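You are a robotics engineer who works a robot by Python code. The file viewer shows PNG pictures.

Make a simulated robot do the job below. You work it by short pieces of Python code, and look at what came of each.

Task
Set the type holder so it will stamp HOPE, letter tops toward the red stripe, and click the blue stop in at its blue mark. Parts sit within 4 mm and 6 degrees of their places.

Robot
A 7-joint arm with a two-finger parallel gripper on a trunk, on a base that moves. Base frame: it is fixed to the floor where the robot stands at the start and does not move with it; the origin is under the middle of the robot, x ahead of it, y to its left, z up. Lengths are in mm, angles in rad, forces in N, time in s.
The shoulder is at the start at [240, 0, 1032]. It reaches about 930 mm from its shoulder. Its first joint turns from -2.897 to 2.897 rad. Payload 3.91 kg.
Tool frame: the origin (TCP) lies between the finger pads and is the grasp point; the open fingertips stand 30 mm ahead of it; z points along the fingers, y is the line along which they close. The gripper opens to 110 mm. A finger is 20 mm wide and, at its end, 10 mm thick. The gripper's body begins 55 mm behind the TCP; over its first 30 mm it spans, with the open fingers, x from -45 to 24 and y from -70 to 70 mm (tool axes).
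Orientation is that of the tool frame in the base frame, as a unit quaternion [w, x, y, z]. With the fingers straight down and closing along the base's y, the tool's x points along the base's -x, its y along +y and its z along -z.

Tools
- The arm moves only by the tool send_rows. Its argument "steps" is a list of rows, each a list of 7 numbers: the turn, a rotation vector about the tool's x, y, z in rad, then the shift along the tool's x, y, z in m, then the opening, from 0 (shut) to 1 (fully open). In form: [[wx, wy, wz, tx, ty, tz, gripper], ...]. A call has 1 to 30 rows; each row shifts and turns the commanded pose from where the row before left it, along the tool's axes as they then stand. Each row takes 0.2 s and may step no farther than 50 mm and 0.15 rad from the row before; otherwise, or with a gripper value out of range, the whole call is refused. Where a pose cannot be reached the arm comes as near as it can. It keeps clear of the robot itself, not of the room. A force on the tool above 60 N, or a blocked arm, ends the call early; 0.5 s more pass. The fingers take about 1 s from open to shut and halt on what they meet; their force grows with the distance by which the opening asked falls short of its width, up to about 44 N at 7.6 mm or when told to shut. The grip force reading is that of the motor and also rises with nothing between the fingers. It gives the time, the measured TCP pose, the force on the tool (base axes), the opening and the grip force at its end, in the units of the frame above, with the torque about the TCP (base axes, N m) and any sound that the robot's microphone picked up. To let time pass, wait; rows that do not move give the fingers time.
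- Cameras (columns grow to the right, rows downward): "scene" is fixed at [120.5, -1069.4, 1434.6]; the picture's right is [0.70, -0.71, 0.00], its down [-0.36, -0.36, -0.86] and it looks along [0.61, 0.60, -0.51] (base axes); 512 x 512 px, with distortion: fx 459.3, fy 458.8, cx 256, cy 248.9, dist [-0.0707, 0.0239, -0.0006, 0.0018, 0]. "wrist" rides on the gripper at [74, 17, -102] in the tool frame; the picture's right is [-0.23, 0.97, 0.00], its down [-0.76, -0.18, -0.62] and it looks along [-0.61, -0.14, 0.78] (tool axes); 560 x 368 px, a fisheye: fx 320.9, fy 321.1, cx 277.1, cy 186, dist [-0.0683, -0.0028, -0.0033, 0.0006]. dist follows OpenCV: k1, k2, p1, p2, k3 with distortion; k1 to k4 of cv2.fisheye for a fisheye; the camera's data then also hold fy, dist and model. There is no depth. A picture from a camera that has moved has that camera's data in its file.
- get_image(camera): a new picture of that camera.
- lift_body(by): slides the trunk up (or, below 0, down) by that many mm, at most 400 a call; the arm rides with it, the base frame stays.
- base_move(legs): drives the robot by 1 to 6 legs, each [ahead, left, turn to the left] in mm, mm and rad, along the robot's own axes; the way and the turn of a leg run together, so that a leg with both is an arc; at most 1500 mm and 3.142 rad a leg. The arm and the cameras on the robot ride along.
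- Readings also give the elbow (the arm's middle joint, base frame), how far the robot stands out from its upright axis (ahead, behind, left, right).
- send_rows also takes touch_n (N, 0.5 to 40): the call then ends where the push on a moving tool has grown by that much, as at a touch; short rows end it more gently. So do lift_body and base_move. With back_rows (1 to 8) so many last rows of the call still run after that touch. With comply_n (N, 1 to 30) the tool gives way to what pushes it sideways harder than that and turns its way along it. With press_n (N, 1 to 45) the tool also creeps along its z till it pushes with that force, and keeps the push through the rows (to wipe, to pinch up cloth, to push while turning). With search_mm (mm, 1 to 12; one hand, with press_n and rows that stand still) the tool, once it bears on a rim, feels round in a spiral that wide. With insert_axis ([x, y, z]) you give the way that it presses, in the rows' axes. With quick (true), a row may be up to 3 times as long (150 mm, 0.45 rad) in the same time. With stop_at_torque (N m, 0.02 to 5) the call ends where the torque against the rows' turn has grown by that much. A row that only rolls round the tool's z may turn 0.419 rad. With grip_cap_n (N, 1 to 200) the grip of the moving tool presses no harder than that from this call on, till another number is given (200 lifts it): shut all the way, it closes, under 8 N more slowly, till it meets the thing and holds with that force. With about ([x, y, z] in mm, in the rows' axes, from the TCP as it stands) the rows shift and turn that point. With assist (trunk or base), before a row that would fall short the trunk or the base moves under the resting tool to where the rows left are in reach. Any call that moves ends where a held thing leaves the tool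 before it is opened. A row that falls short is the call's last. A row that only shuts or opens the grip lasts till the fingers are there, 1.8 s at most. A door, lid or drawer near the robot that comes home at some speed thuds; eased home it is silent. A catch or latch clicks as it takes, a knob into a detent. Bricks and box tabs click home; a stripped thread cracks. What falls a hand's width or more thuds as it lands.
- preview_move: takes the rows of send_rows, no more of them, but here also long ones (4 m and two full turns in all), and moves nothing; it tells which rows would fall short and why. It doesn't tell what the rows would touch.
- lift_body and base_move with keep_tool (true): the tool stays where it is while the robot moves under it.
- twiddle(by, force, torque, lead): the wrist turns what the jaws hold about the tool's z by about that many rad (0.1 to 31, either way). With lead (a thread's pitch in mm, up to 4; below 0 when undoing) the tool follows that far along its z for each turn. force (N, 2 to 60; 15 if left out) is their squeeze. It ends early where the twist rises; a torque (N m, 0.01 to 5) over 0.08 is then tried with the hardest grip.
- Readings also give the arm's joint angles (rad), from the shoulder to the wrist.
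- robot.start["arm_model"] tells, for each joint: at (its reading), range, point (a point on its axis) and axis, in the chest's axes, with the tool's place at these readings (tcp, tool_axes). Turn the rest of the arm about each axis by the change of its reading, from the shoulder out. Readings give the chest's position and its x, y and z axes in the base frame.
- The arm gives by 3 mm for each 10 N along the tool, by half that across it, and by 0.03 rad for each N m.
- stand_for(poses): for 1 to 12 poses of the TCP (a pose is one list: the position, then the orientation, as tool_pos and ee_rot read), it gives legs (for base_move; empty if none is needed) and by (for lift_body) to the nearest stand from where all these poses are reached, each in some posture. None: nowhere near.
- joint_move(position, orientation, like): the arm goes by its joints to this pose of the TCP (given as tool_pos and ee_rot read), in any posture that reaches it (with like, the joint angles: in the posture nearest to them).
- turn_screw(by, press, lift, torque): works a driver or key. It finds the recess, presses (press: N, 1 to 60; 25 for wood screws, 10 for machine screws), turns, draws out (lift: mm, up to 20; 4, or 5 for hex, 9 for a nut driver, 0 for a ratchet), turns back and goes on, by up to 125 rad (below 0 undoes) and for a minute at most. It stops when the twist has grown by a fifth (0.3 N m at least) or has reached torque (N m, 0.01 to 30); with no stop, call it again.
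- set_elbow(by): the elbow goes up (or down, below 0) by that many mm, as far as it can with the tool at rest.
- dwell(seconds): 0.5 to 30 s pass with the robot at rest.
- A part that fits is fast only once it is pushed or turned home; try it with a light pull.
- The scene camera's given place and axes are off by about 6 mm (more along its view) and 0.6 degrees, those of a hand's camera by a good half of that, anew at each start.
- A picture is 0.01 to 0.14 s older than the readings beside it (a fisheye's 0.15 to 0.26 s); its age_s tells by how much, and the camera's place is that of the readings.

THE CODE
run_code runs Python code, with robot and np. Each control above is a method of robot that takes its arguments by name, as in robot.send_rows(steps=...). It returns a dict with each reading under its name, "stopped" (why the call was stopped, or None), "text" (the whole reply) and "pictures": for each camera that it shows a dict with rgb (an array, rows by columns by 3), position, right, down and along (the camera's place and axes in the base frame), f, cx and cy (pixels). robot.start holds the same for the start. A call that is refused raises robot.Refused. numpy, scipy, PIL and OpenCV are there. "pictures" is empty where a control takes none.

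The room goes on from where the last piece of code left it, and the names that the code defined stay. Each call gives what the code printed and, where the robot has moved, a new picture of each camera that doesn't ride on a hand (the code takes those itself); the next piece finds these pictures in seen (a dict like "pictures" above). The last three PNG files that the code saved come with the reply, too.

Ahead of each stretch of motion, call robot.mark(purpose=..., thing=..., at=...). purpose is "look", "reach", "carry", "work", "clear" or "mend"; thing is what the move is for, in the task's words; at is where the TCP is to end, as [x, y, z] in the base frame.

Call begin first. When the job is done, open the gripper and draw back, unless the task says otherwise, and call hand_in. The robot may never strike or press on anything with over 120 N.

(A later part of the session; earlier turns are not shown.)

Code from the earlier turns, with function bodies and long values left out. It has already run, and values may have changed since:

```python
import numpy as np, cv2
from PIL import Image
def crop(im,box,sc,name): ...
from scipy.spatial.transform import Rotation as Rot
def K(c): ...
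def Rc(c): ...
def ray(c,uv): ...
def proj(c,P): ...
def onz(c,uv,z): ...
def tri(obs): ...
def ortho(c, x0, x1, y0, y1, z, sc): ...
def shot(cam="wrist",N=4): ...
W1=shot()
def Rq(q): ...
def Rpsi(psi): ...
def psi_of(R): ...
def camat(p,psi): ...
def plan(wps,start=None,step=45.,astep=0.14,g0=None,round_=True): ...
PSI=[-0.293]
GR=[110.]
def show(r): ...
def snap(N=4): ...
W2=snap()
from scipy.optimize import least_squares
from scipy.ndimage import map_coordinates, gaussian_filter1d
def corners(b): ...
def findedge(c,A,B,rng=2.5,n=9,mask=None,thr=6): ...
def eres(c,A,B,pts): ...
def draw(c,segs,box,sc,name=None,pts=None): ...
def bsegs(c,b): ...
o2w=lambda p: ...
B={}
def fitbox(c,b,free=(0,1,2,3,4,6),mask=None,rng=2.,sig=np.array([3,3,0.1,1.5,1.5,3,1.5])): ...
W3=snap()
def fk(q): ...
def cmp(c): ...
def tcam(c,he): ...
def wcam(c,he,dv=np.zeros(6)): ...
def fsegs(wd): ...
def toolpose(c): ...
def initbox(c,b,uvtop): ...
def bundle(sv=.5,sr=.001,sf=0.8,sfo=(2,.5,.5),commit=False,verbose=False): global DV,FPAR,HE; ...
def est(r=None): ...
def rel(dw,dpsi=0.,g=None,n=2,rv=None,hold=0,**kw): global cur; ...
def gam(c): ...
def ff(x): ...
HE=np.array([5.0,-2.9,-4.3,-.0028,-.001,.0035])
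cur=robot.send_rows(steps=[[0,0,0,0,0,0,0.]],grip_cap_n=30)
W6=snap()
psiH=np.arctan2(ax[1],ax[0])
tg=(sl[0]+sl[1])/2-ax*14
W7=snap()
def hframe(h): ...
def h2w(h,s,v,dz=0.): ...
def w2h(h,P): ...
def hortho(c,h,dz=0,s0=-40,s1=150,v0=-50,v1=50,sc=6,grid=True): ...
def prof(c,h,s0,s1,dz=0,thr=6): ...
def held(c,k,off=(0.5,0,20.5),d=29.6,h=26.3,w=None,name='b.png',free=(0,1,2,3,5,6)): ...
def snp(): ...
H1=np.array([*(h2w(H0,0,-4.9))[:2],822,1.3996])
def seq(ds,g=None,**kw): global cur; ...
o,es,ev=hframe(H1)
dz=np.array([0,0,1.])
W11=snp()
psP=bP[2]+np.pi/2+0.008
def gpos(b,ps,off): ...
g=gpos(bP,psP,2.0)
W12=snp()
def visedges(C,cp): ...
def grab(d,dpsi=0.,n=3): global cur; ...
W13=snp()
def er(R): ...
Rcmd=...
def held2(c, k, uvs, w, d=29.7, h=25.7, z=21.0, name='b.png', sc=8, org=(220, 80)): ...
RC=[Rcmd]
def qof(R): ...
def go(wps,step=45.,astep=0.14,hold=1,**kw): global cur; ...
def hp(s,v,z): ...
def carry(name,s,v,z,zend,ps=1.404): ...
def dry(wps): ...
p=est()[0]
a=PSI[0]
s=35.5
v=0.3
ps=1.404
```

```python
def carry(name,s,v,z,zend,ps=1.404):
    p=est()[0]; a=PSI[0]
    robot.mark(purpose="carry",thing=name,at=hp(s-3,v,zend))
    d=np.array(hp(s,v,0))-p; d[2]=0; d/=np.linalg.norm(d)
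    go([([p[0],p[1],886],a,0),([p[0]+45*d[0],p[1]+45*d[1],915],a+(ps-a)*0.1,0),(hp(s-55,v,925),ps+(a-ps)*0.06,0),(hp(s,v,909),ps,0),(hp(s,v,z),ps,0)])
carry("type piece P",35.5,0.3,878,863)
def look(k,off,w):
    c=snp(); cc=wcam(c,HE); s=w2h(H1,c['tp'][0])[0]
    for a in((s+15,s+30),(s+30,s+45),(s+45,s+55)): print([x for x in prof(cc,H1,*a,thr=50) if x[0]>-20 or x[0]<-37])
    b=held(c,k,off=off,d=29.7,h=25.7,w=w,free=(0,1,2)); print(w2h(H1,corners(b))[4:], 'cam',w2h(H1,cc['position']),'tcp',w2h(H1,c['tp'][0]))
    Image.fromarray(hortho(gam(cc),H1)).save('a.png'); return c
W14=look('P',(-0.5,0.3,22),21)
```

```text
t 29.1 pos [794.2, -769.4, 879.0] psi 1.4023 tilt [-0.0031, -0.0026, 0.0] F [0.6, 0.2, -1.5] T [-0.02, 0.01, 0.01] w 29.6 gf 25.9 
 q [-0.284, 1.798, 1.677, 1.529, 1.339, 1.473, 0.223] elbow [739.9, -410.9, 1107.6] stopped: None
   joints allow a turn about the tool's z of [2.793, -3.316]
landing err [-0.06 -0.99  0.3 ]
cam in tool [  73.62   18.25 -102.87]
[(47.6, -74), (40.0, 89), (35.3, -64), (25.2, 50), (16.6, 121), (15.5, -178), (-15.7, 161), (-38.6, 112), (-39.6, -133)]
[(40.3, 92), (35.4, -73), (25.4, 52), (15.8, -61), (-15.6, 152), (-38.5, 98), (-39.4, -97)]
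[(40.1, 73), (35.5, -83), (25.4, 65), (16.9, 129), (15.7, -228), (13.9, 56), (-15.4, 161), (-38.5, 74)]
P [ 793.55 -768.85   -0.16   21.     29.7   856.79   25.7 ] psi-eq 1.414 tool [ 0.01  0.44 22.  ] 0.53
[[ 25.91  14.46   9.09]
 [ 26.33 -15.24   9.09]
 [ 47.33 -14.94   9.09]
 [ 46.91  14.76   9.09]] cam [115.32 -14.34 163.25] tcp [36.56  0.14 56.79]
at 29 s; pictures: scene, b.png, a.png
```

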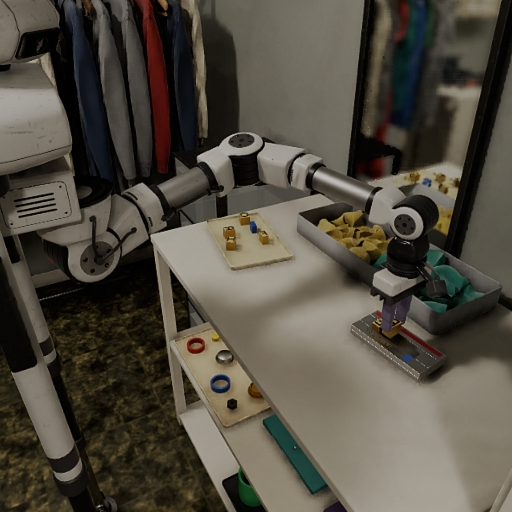

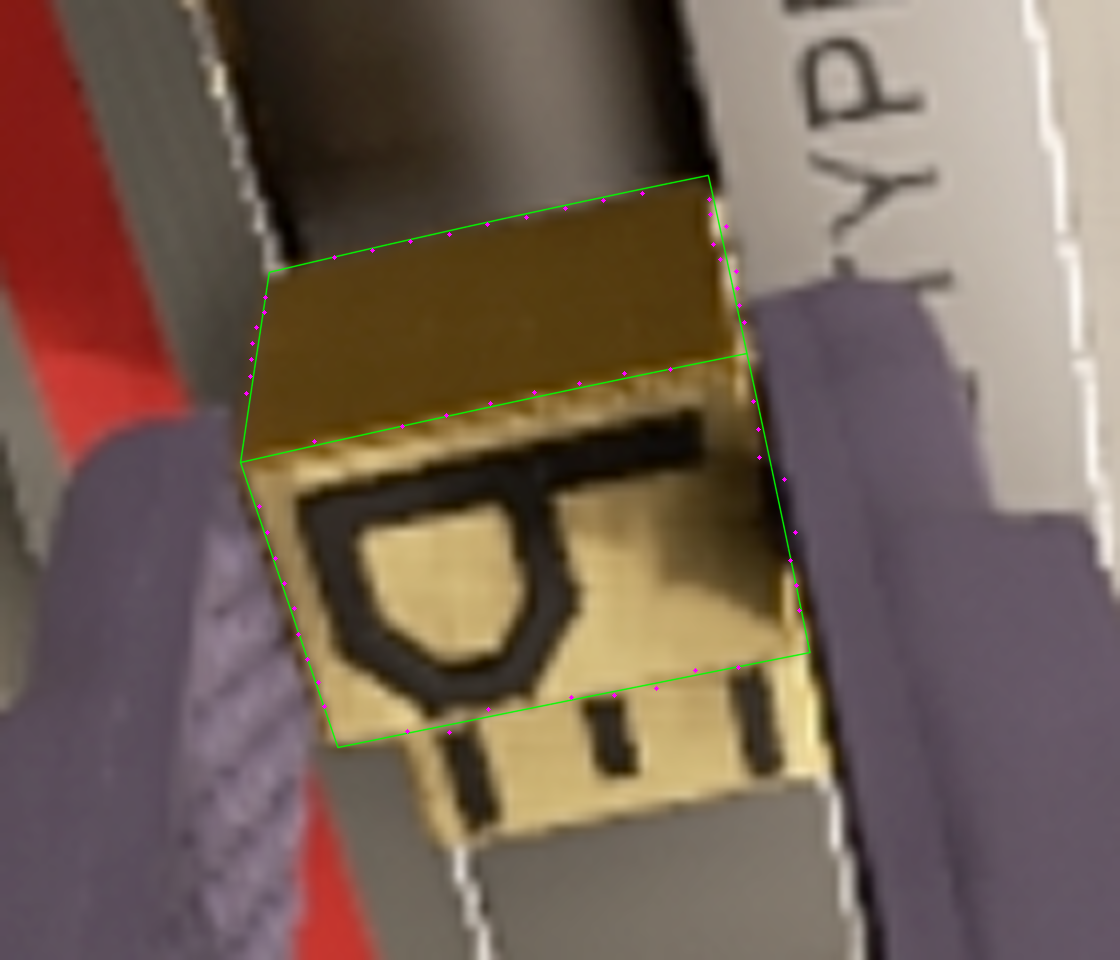

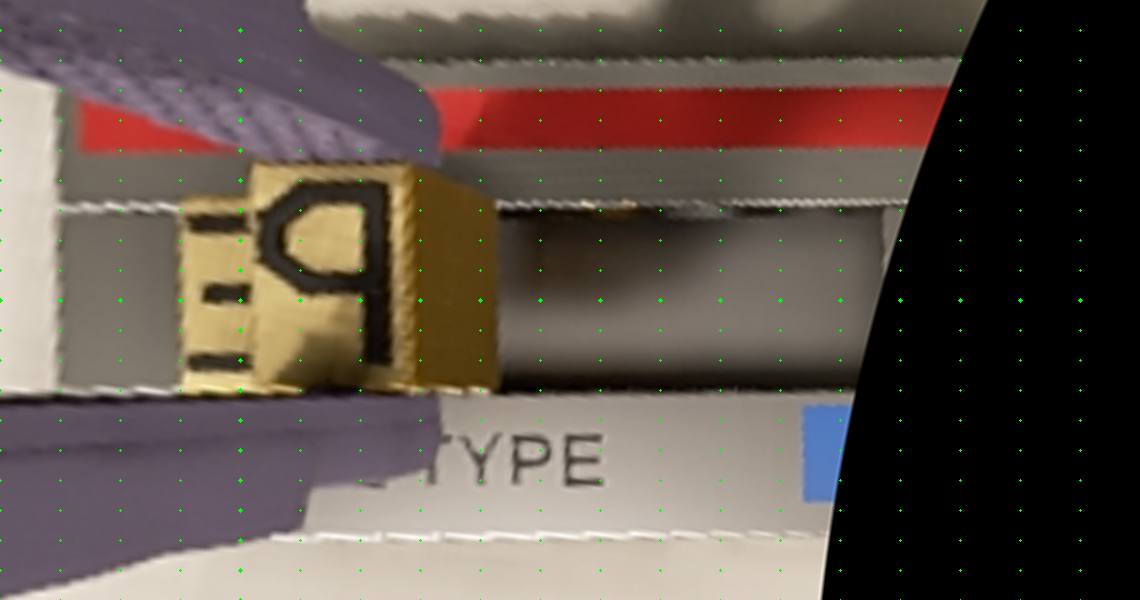

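```python
def seq(ds,g=None,**kw):
    global cur
    R=RC[0]; g=GR[0] if g is None else g
    rows=[[0.,0.,0.,*[float(a) for a in R.inv().apply(np.array(d,float))/1000],g/110] for d in ds]
    cur=robot.send_rows(steps=rows,**kw); GR[0]=g; show(cur); return cur
seq([-2.5*dz-1.2*es+0.07*ev]*4+[-2*dz]*2+[-1.2*dz]*10,touch_n=3)
W15=look('P',(-0.2,0.3,22),21)
```

```text
t 31.8 pos [795.0, -763.5, 863.4] psi 1.4023 tilt [-0.0043, -0.0011, 0.0] F [-0.4, 0.1, -0.5] T [0.04, -0.02, -0.01] w 29.6 gf 25.4 
 q [-0.297, 1.78, 1.695, 1.546, 1.358, 1.45, 0.22] elbow [742.0, -407.0, 1099.8] stopped: stopped in row 11: the force on the tool changed by as much as was asked; the commanded pose now lies on the row's line, as far along as the tool got
   joints allow a turn about the tool's z of [2.793, -3.316]
   stopped in row 11 the force on the tool changed by as much as was asked; the commanded pose now lies on the row's line, as far along as the tool got
cam in tool [  74.85   16.37 -100.92]
[(49.4, -53), (42.9, 97), (37.9, -69), (27.4, 56), (18.3, 216), (17.3, -272), (-15.5, 175), (-39.4, 81), (-40.3, -142)]
[(42.9, 97), (38.1, -81), (27.6, 56), (18.4, 114), (17.5, -141), (-15.4, 170), (-39.3, 87), (-40.1, -116)]
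[(43.0, 112), (38.2, -93), (27.6, 64), (18.4, 149), (17.5, -230), (-15.3, 154), (-39.3, 84), (-40.0, -90)]
P [ 795.13 -763.63   -0.15   21.     29.7   840.64   25.7 ] psi-eq 1.419 tool [-0.07  0.46 22.  ] 0.46
[[ 20.42  15.06  -7.06]
 [ 21.   -14.63  -7.06]
 [ 42.   -14.22  -7.06]
 [ 41.42  15.47  -7.06]] cam [109.87 -13.61 147.19] tcp [31.2   0.82 40.65]
at 32 s; pictures: scene, b.png, a.png
```

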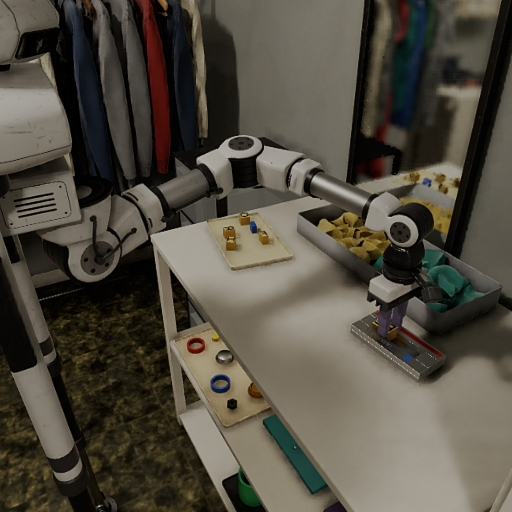

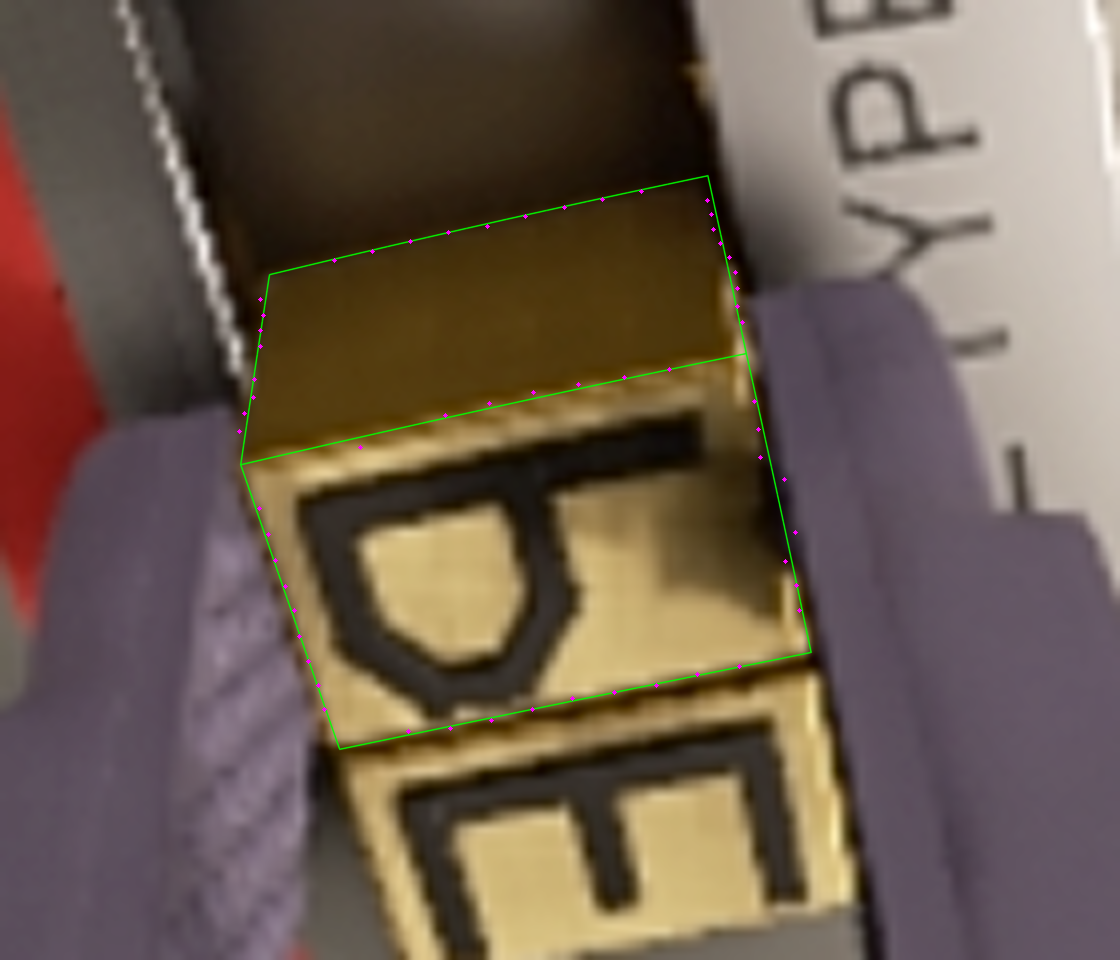

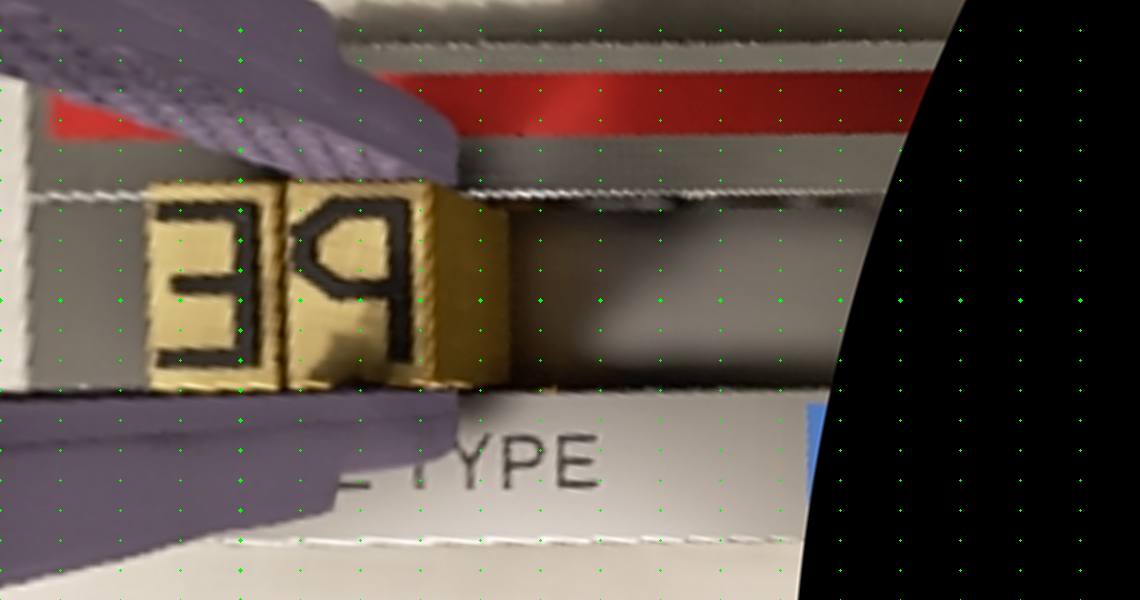

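```python
def nextpiece(prev,k,name,off,op=42,z=869,zend=853):
    global Wrel
    p=est()[0]
    robot.mark(purpose="clear",thing=prev,at=[float(p[0]),float(p[1]),890])
    seq([[0,0,0]],g=op); Wrel=snp()
    b=B[k]; ps=b[2]+np.pi/2+0.005; g=gpos(b,ps,off); a=PSI[0]
    robot.mark(purpose="reach",thing=name,at=[float(g[0]),float(g[1]),zend])
    p=est()[0]; d=g-p[:2]; d/=np.linalg.norm(d)
    go([([p[0],p[1],888],a,op),([*(p[:2]+50*d),905],a+(ps-a)*.1,op),([*(g-45*d),895],a+(ps-a)*.92,op),([g[0],g[1],z],ps,op)])
    c=snp(); crop(c['rgb'],(130,30,450,290),4,'c.png'); return c
W16=nextpiece("type piece P",'O',"type piece O",0.5,op=41)
Image.fromarray(hortho(gam(wcam(Wrel,HE)),H1)).save('a.png')
b=held(W16,'O',off=(-0.5,0.5,38),d=29.7,h=25.7)
```

```text
t 32.9 pos [795.0, -763.5, 863.4] psi 1.4023 tilt [-0.0043, -0.0011, 0.0] F [0.0, -0.2, 0.0] T [0.01, 0.01, 0.03] w 41.2 gf 0.1 
 q [-0.297, 1.78, 1.695, 1.546, 1.358, 1.45, 0.22] elbow [742.0, -407.0, 1099.8] stopped: None
   mean force [-0.12, 0.07, 0.06]
   joints allow a turn about the tool's z of [2.793, -3.316]
cam in tool [  74.75   16.39 -100.92]
t 36.5 pos [949.8, -190.5, 869.0] psi 2.6196 tilt [-0.0048, 0.0054, 0.0] F [0.7, 0.6, 0.1] T [-0.02, 0.01, -0.03] w 41.2 gf 0.1 
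 q [-1.312, 1.798, 1.728, 1.424, 1.316, 1.454, 0.148] elbow [605.4, -90.7, 1111.2] stopped: None
   joints allow a turn about the tool's z of [2.793, -3.316]
landing err [ 0.23  1.43 -0.57]
cam in tool [  74.51   17.92 -101.65]
O [ 950.79 -192.82    1.05   24.37   29.7   834.63   25.46] psi-eq 2.623 tool [ 1.93  0.87 33.88] 0.52
at 37 s; pictures: scene, c.png, a.png, b.png
```

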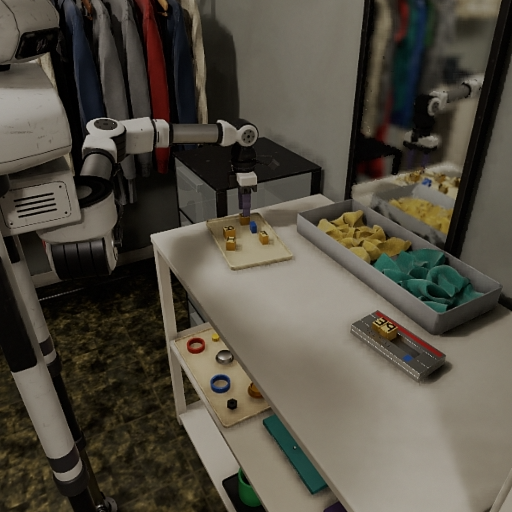

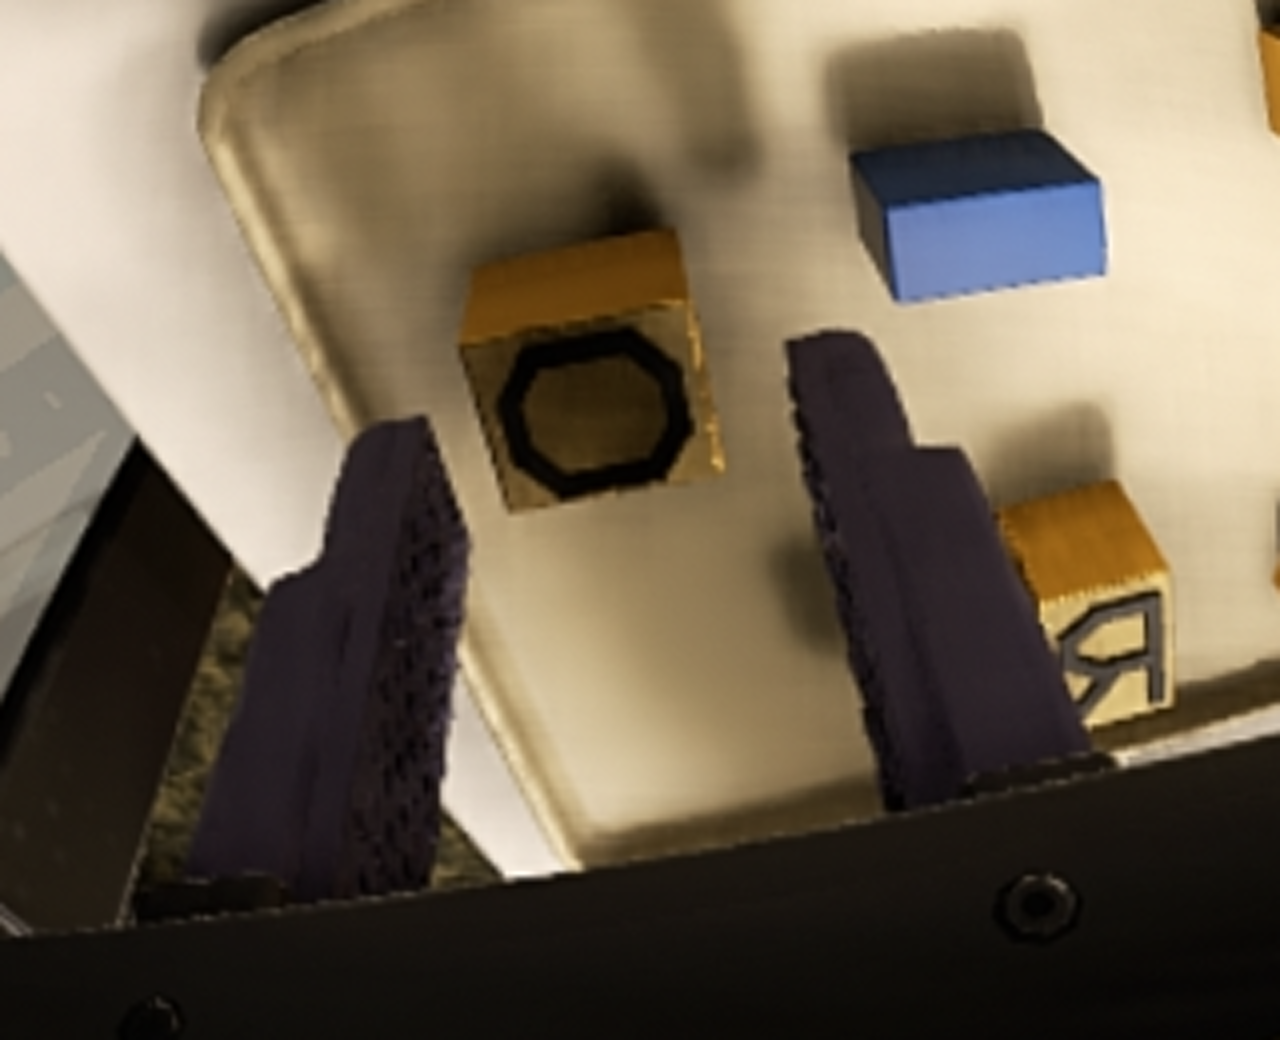

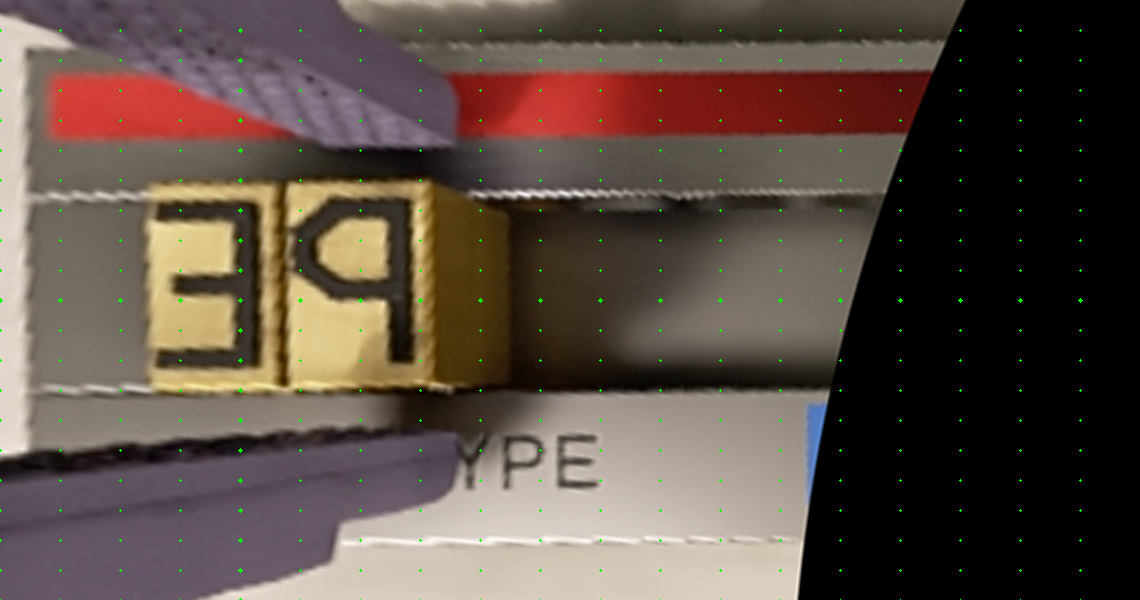

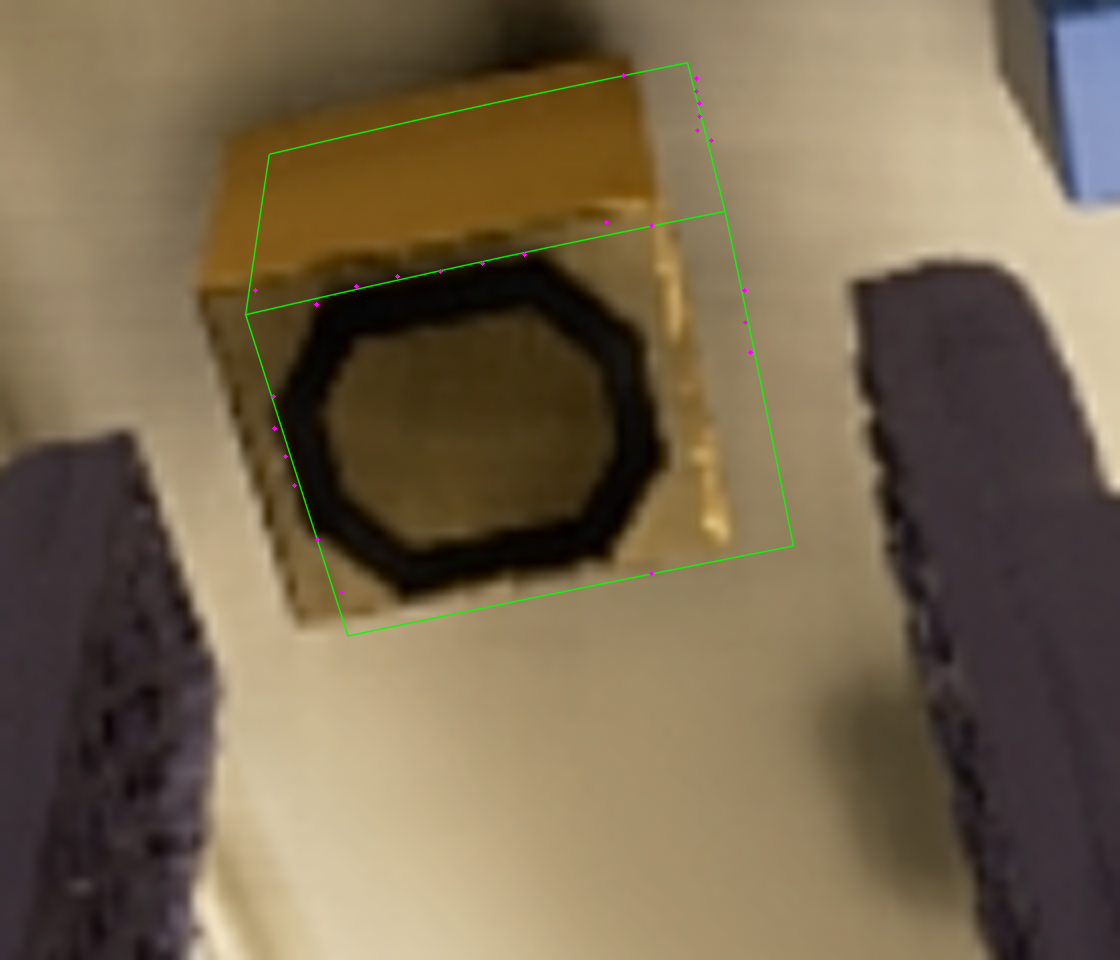

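```python
b=held2(W16,'O',[(193,290),(662,195),(732,543),(298,630),(226,140),(630,52)],26.3,z=38)
c16=wcam(W16,HE)
bs=B['S'].copy(); bs[5]=b[5]-2.5
bs=initbox(c16,bs,np.array([(885,208),(1100,177),(1108,274),(897,304)])/4+[130-.375,30-.375])
bs,ob,e=fitbox(c16,bs); print(bs,bs[2],e); draw(c16,bsegs(c16,bs),(320,40,430,120),9,'a.png',[p_ for o_ in ob for p_ in o_[2]]);
```

```text
corners [ 0.78 -2.97 38.91] [ 0.2  0.2 -0.3 -0.  -0.1  0.3  0.3 -0.1 -0.2 -0.3  0.1 -0.1]
O [ 952.02 -189.12    1.03   25.69   29.7   829.89   26.07] psi-eq 2.604 tool [ 1.15 -2.98 38.6 ] 0.33
[ 934.33 -243.35    1.03   13.48   29.47  827.39   24.73] 1.0349069826183532 0.2206621464176883
at 37 s; pictures: b.png, a.png
```

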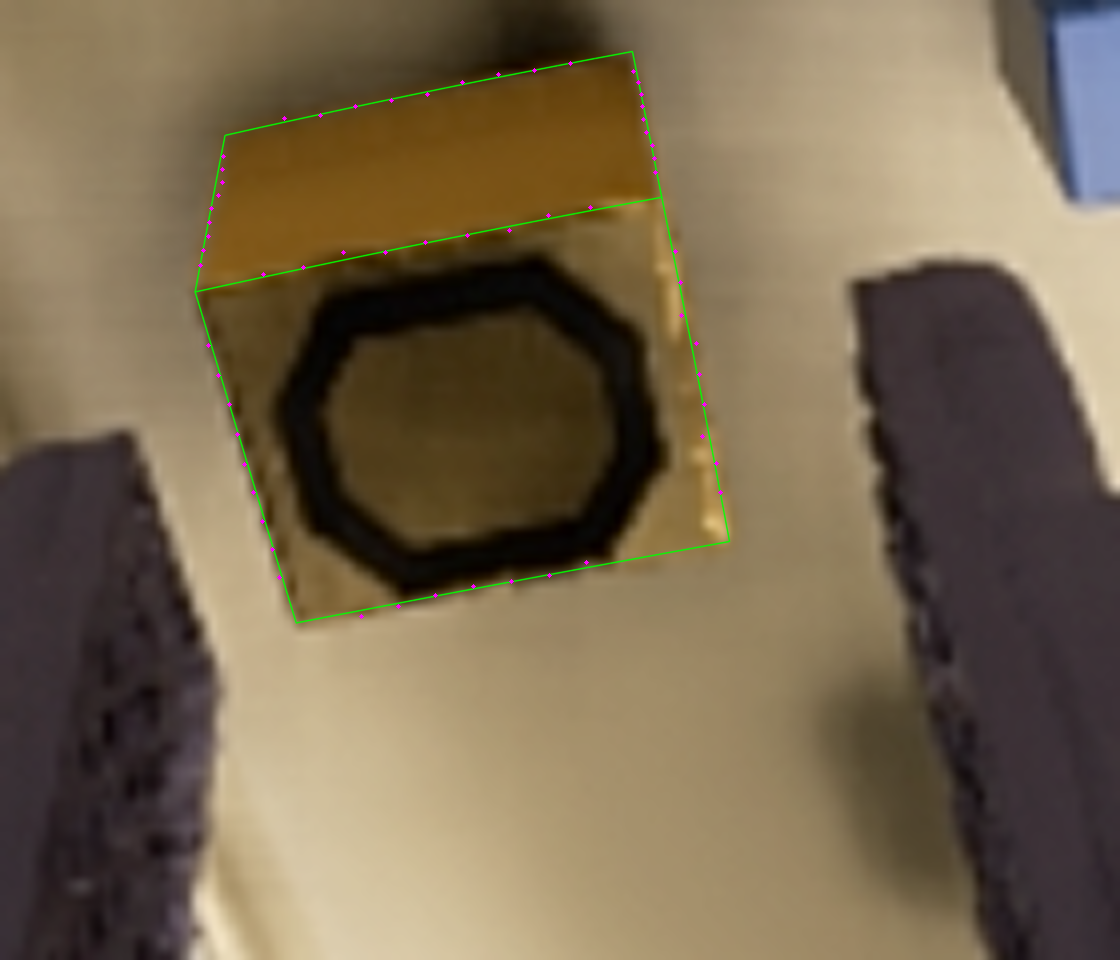

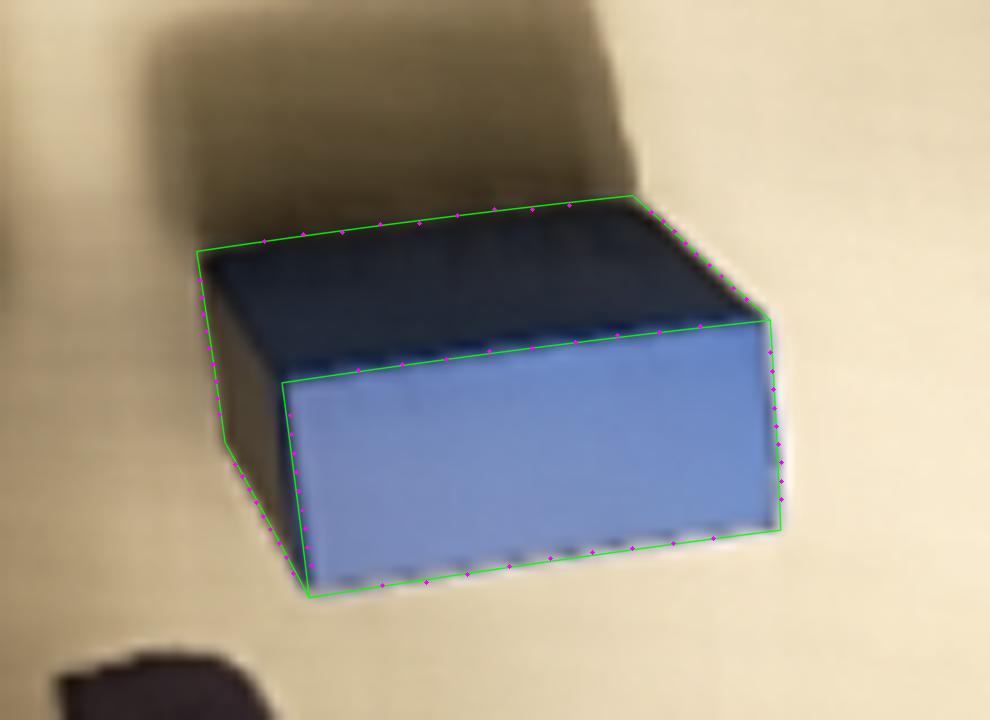

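```python
grab(RC[0].apply([1.0,-3.3,17]),dpsi=-0.01)
W17=snp(); b=held(W17,'O',off=(0.3,0.3,21.7),d=29.7,h=25.7,w=26,name='c.png')
assert 28.5<cur['grip_width']<30.5
carry("type piece O",59,0.5,876,863)
p_,R_=W17['tp']; offO=R_.T@(np.array([b[0],b[1],b[5]])-p_)
W18=look('O',offO,26.2)
```

```text
t 38.3 pos [951.8, -189.9, 851.4] psi 2.6133 tilt [-0.0014, 0.0025, 0.0] F [1.0, 0.0, 0.2] T [0.01, 0.03, 0.0] w 29.6 gf 29.8 
 q [-1.304, 1.775, 1.749, 1.415, 1.337, 1.433, 0.159] elbow [606.0, -91.2, 1099.9] stopped: None
   mean force [0.04, -0.1, -0.12]
   joints allow a turn about the tool's z of [2.793, -3.316]
cam in tool [  73.2    16.61 -103.16]
O [ 952.3  -189.71    1.04   22.85   29.7   831.21   27.74] psi-eq 2.615 tool [ 0.75  0.09 20.27] 0.39
t 42.3 pos [789.4, -791.4, 875.0] psi 1.4023 tilt [0.0015, 0.0013, 0.0] F [-0.9, -0.8, -1.7] T [0.0, 0.0, -0.03] w 29.6 gf 29.5 
 q [-0.213, 1.796, 1.7, 1.463, 1.332, 1.473, 0.22] elbow [737.7, -435.2, 1109.6] stopped: None
   joints allow a turn about the tool's z of [2.793, -3.316]
landing err [-0.6  -0.57 -1.64]
cam in tool [  74.2    16.11 -100.57]
[(47.9, -75), (40.9, 87), (36.0, -73), (26.0, 51), (16.2, -99), (-15.4, 186), (-38.4, 99), (-39.3, -128)]
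[(40.9, 86), (36.2, -80), (26.1, 56), (-15.2, 160), (-17.2, -50), (-38.4, 97), (-39.2, -92)]
[(40.9, 87), (36.2, -97), (26.1, 78), (17.3, 98), (16.5, -166), (-13.6, 121), (-14.4, -136), (-15.4, 99), (-38.2, 69)]
O [ 789.56 -791.98   -0.15   26.2    29.7   853.9    25.7 ] psi-eq 1.420 tool [ 0.51  0.37 20.27] 0.62
[[ 46.69  14.34   6.2 ]
 [ 47.3  -15.36   6.2 ]
 [ 73.5  -14.81   6.2 ]
 [ 72.88  14.88   6.2 ]] cam [138.97 -13.75 158.29] tcp [59.64  0.17 52.17]
at 42 s; pictures: scene, c.png, b.png, a.png
```

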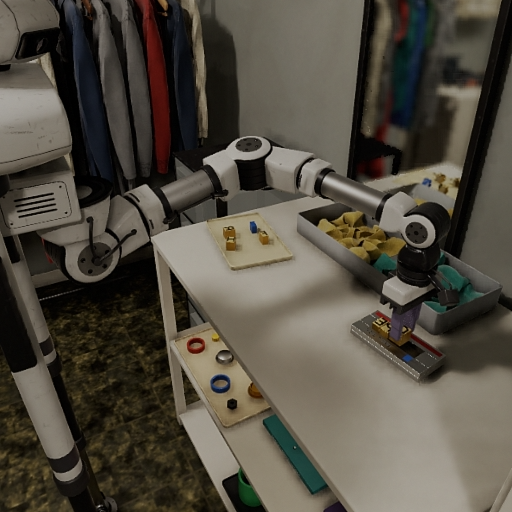

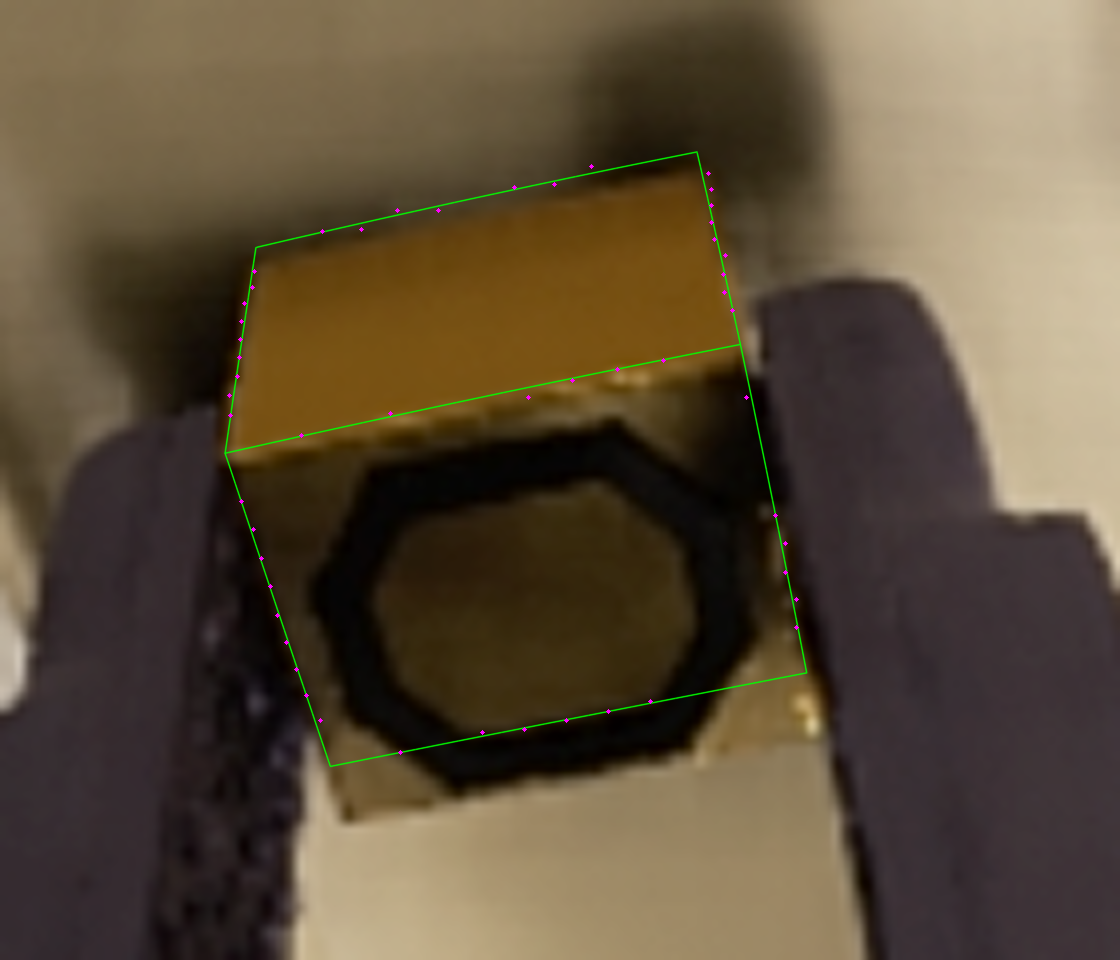

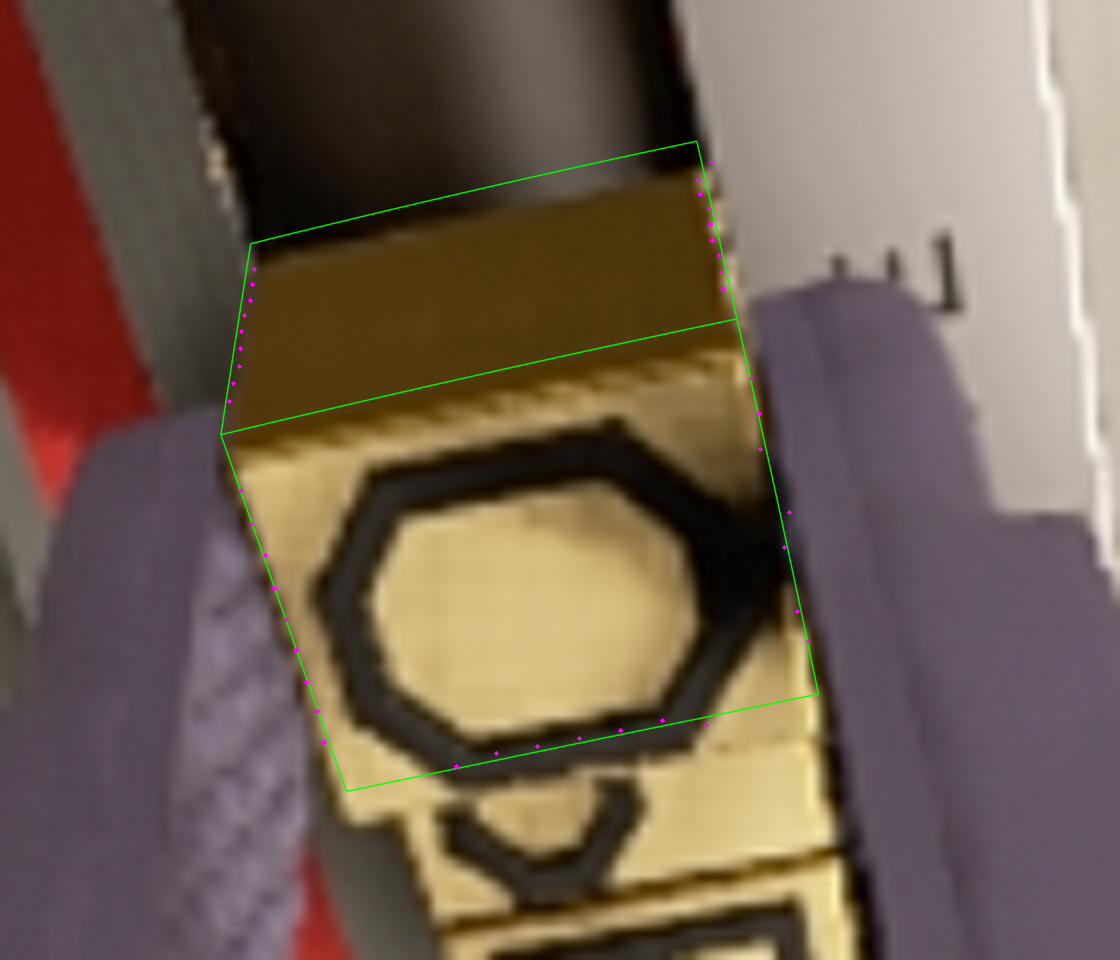

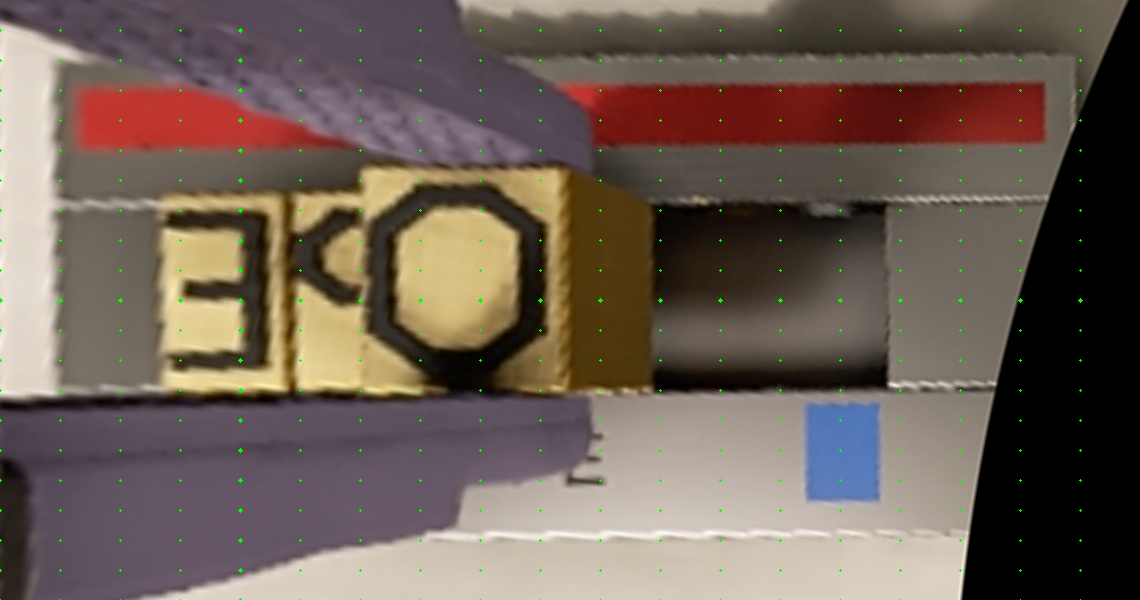

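```python
b=held2(W18,'O',[(226,452),(745,345),(826,738),(347,825),(256,262),(706,168)],26.2); print(w2h(H1,corners(b))[4:])
def sprof(c,h,v0,v1,dz=0,thr=15):
    im=hortho(c,h,dz,-45,150,v0,v1,10,False).astype(float).mean(0); g=np.linalg.norm(gaussian_filter1d(im,2,axis=0,order=1),axis=1)*10; sg_=np.sign(gaussian_filter1d(im.sum(1),2,order=1))
    return [(round(-45+i/10,1),int(g[i]*sg_[i])) for i in range(1,len(g)-1) if g[i]>g[i-1] and g[i]>=g[i+1] and g[i]>thr]
c18=wcam(W18,HE)
print(sprof(c18,H1,-28,-20));print(sprof(c18,H1,-8,-3));print(sprof(c18,H1,27,30));print(sprof(c18,H1,-8,-3,dz=14.4))
```

```text
corners [ 0.18  0.56 17.31] [-0.3  0.9  0.8  0.7 -0.2 -1.  -0.4 -0.5 -0.3 -0.   0.3 -0.3]
O [ 790.25 -789.68   -0.16   27.23   29.7   853.24   25.14] psi-eq 1.412 tool [-1.88  0.07 20.93] 0.43
[[ 43.9   14.73   6.11]
 [ 44.28 -14.97   6.11]
 [ 71.51 -14.63   6.11]
 [ 71.13  15.07   6.11]]
[(-42.1, 16), (-40.1, -15), (58.5, 59), (60.3, 40), (94.3, -78), (106.5, 79), (123.8, -137)]
[(-43.8, -15), (-41.2, 145), (-39.2, -20), (-31.1, -119), (-14.5, -17), (-12.9, 133), (0.2, -157), (3.0, -36), (5.0, 190), (7.3, -131), (9.1, 158), (10.9, -19), (20.8, -79), (23.3, -33), (24.1, -29), (27.1, 31), (29.4, 31), (30.2, 25), (31.0, 27), (40.3, -30), (41.1, -34), (42.5, -22), (43.7, -25), (44.9, -31), (45.7, -20), (47.9, 18), (49.1, 30), (51.2, 102), (53.2, -61), (54.6, -59), (68.5, 49), (107.4, -33), (108.2, 103), (128.1, -122)]
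[(-41.8, 144), (-38.8, -15), (-31.1, -137), (-29.3, 24), (-27.8, 31), (-26.9, -33), (11.2, 31), (13.6, -16), (16.9, 15), (27.0, -16), (29.8, 16), (34.0, -19), (39.8, -15), (40.5, -15), (58.6, -37), (134.1, 77), (138.1, 22), (139.0, -163)]
[(-27.2, -15), (-25.0, 156), (-22.9, -20), (-15.6, -137), (1.0, 143), (12.8, -177), (15.4, -37), (17.2, 208), (19.2, -140), (21.0, 173), (22.7, -18), (31.3, -105), (33.8, -24), (34.9, -26), (36.2, 40), (36.9, 42), (39.3, 38), (50.1, -37), (51.3, -24), (52.3, -27), (53.6, -35), (54.6, -40), (57.3, 25), (59.1, 135), (60.9, -58), (62.3, -80), (74.9, 46), (110.3, -34), (111.0, 102), (129.3, -119)]
at 42 s; pictures: b.png
```

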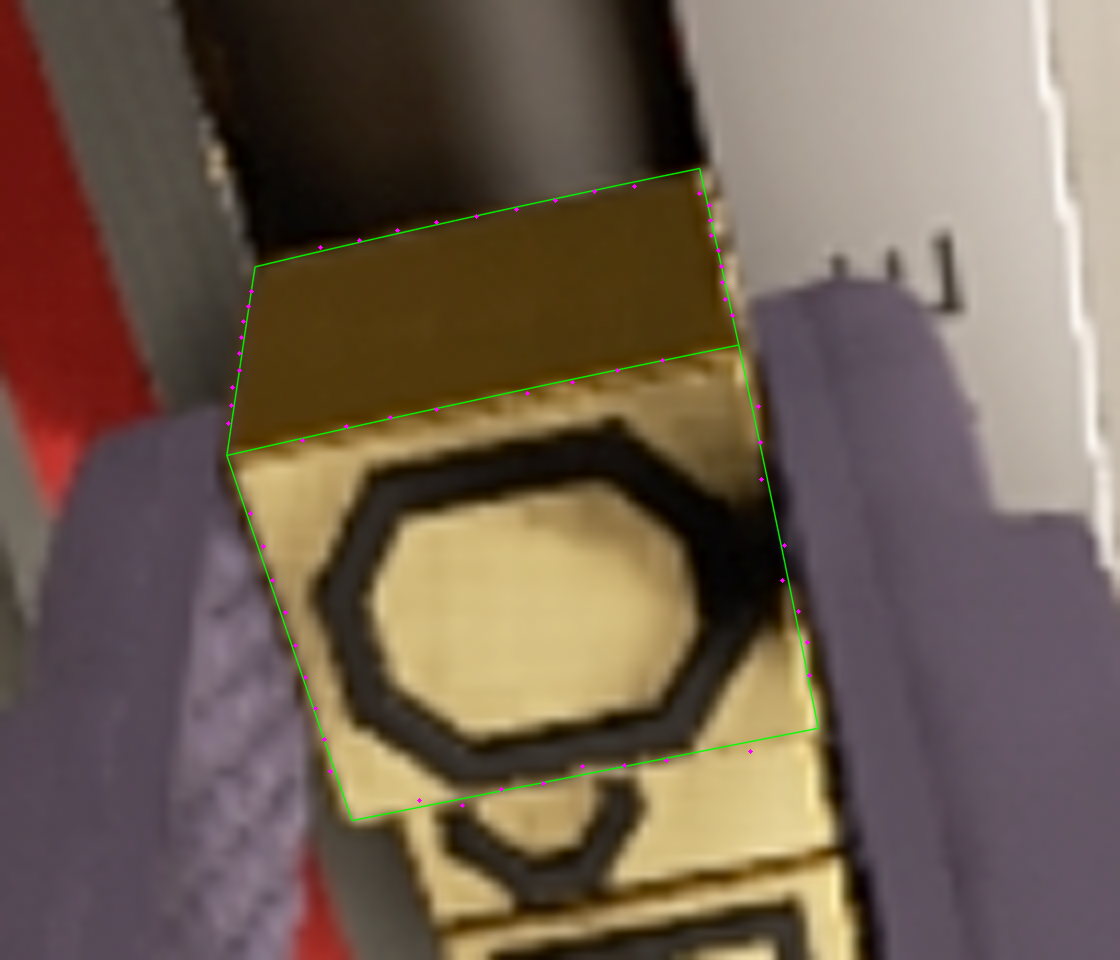

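```python
seq([-2.5*dz-0.4*es+0.15*ev]*3+[-2*dz]*2+[-1.2*dz]*10,touch_n=3)
W19=look('O',(-1.8,0.2,20.7),26.6)
```

```text
t 45.0 pos [791.0, -790.2, 860.5] psi 1.4051 tilt [0.0015, 0.0013, 0.0] F [0.1, -0.3, 0.5] T [-0.04, -0.01, -0.04] w 29.6 gf 29.2 
 q [-0.216, 1.778, 1.716, 1.47, 1.347, 1.454, 0.216] elbow [736.5, -436.5, 1100.7] stopped: stopped in row 11: the force on the tool changed by as much as was asked; the commanded pose now lies on the row's line, as far along as the tool got
   joints allow a turn about the tool's z of [2.793, -3.316]
   stopped in row 11 the force on the tool changed by as much as was asked; the commanded pose now lies on the row's line, as far along as the tool got
cam in tool [  74.73   16.74 -102.87]
[(49.5, -64), (43.4, 93), (38.4, -79), (27.9, 58), (18.8, 175), (17.8, -242), (-15.1, 173), (-39.1, 72), (-40.0, -136)]
[(43.4, 103), (38.5, -107), (28.1, 65), (17.9, -74), (-15.0, 190), (-17.0, -59), (-39.0, 81), (-39.7, -124)]
[(43.4, 102), (38.6, -126), (28.1, 90), (19.0, 98), (18.0, -114), (-13.2, 149), (-14.1, -216), (-15.0, 173), (-38.8, 73), (-39.5, -84), (-40.2, 60)]
O [ 791.06 -788.69   -0.16   26.6    29.7   839.75   25.7 ] psi-eq 1.411 tool [-1.57  0.2  20.7 ] 0.41
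[[ 43.12  15.38  -7.95]
 [ 43.46 -14.32  -7.95]
 [ 70.06 -14.01  -7.95]
 [ 69.72  15.68  -7.95]] cam [137.56 -12.87 144.57] tcp [58.21  0.92 38.44]
at 45 s; pictures: scene, b.png, a.png
```

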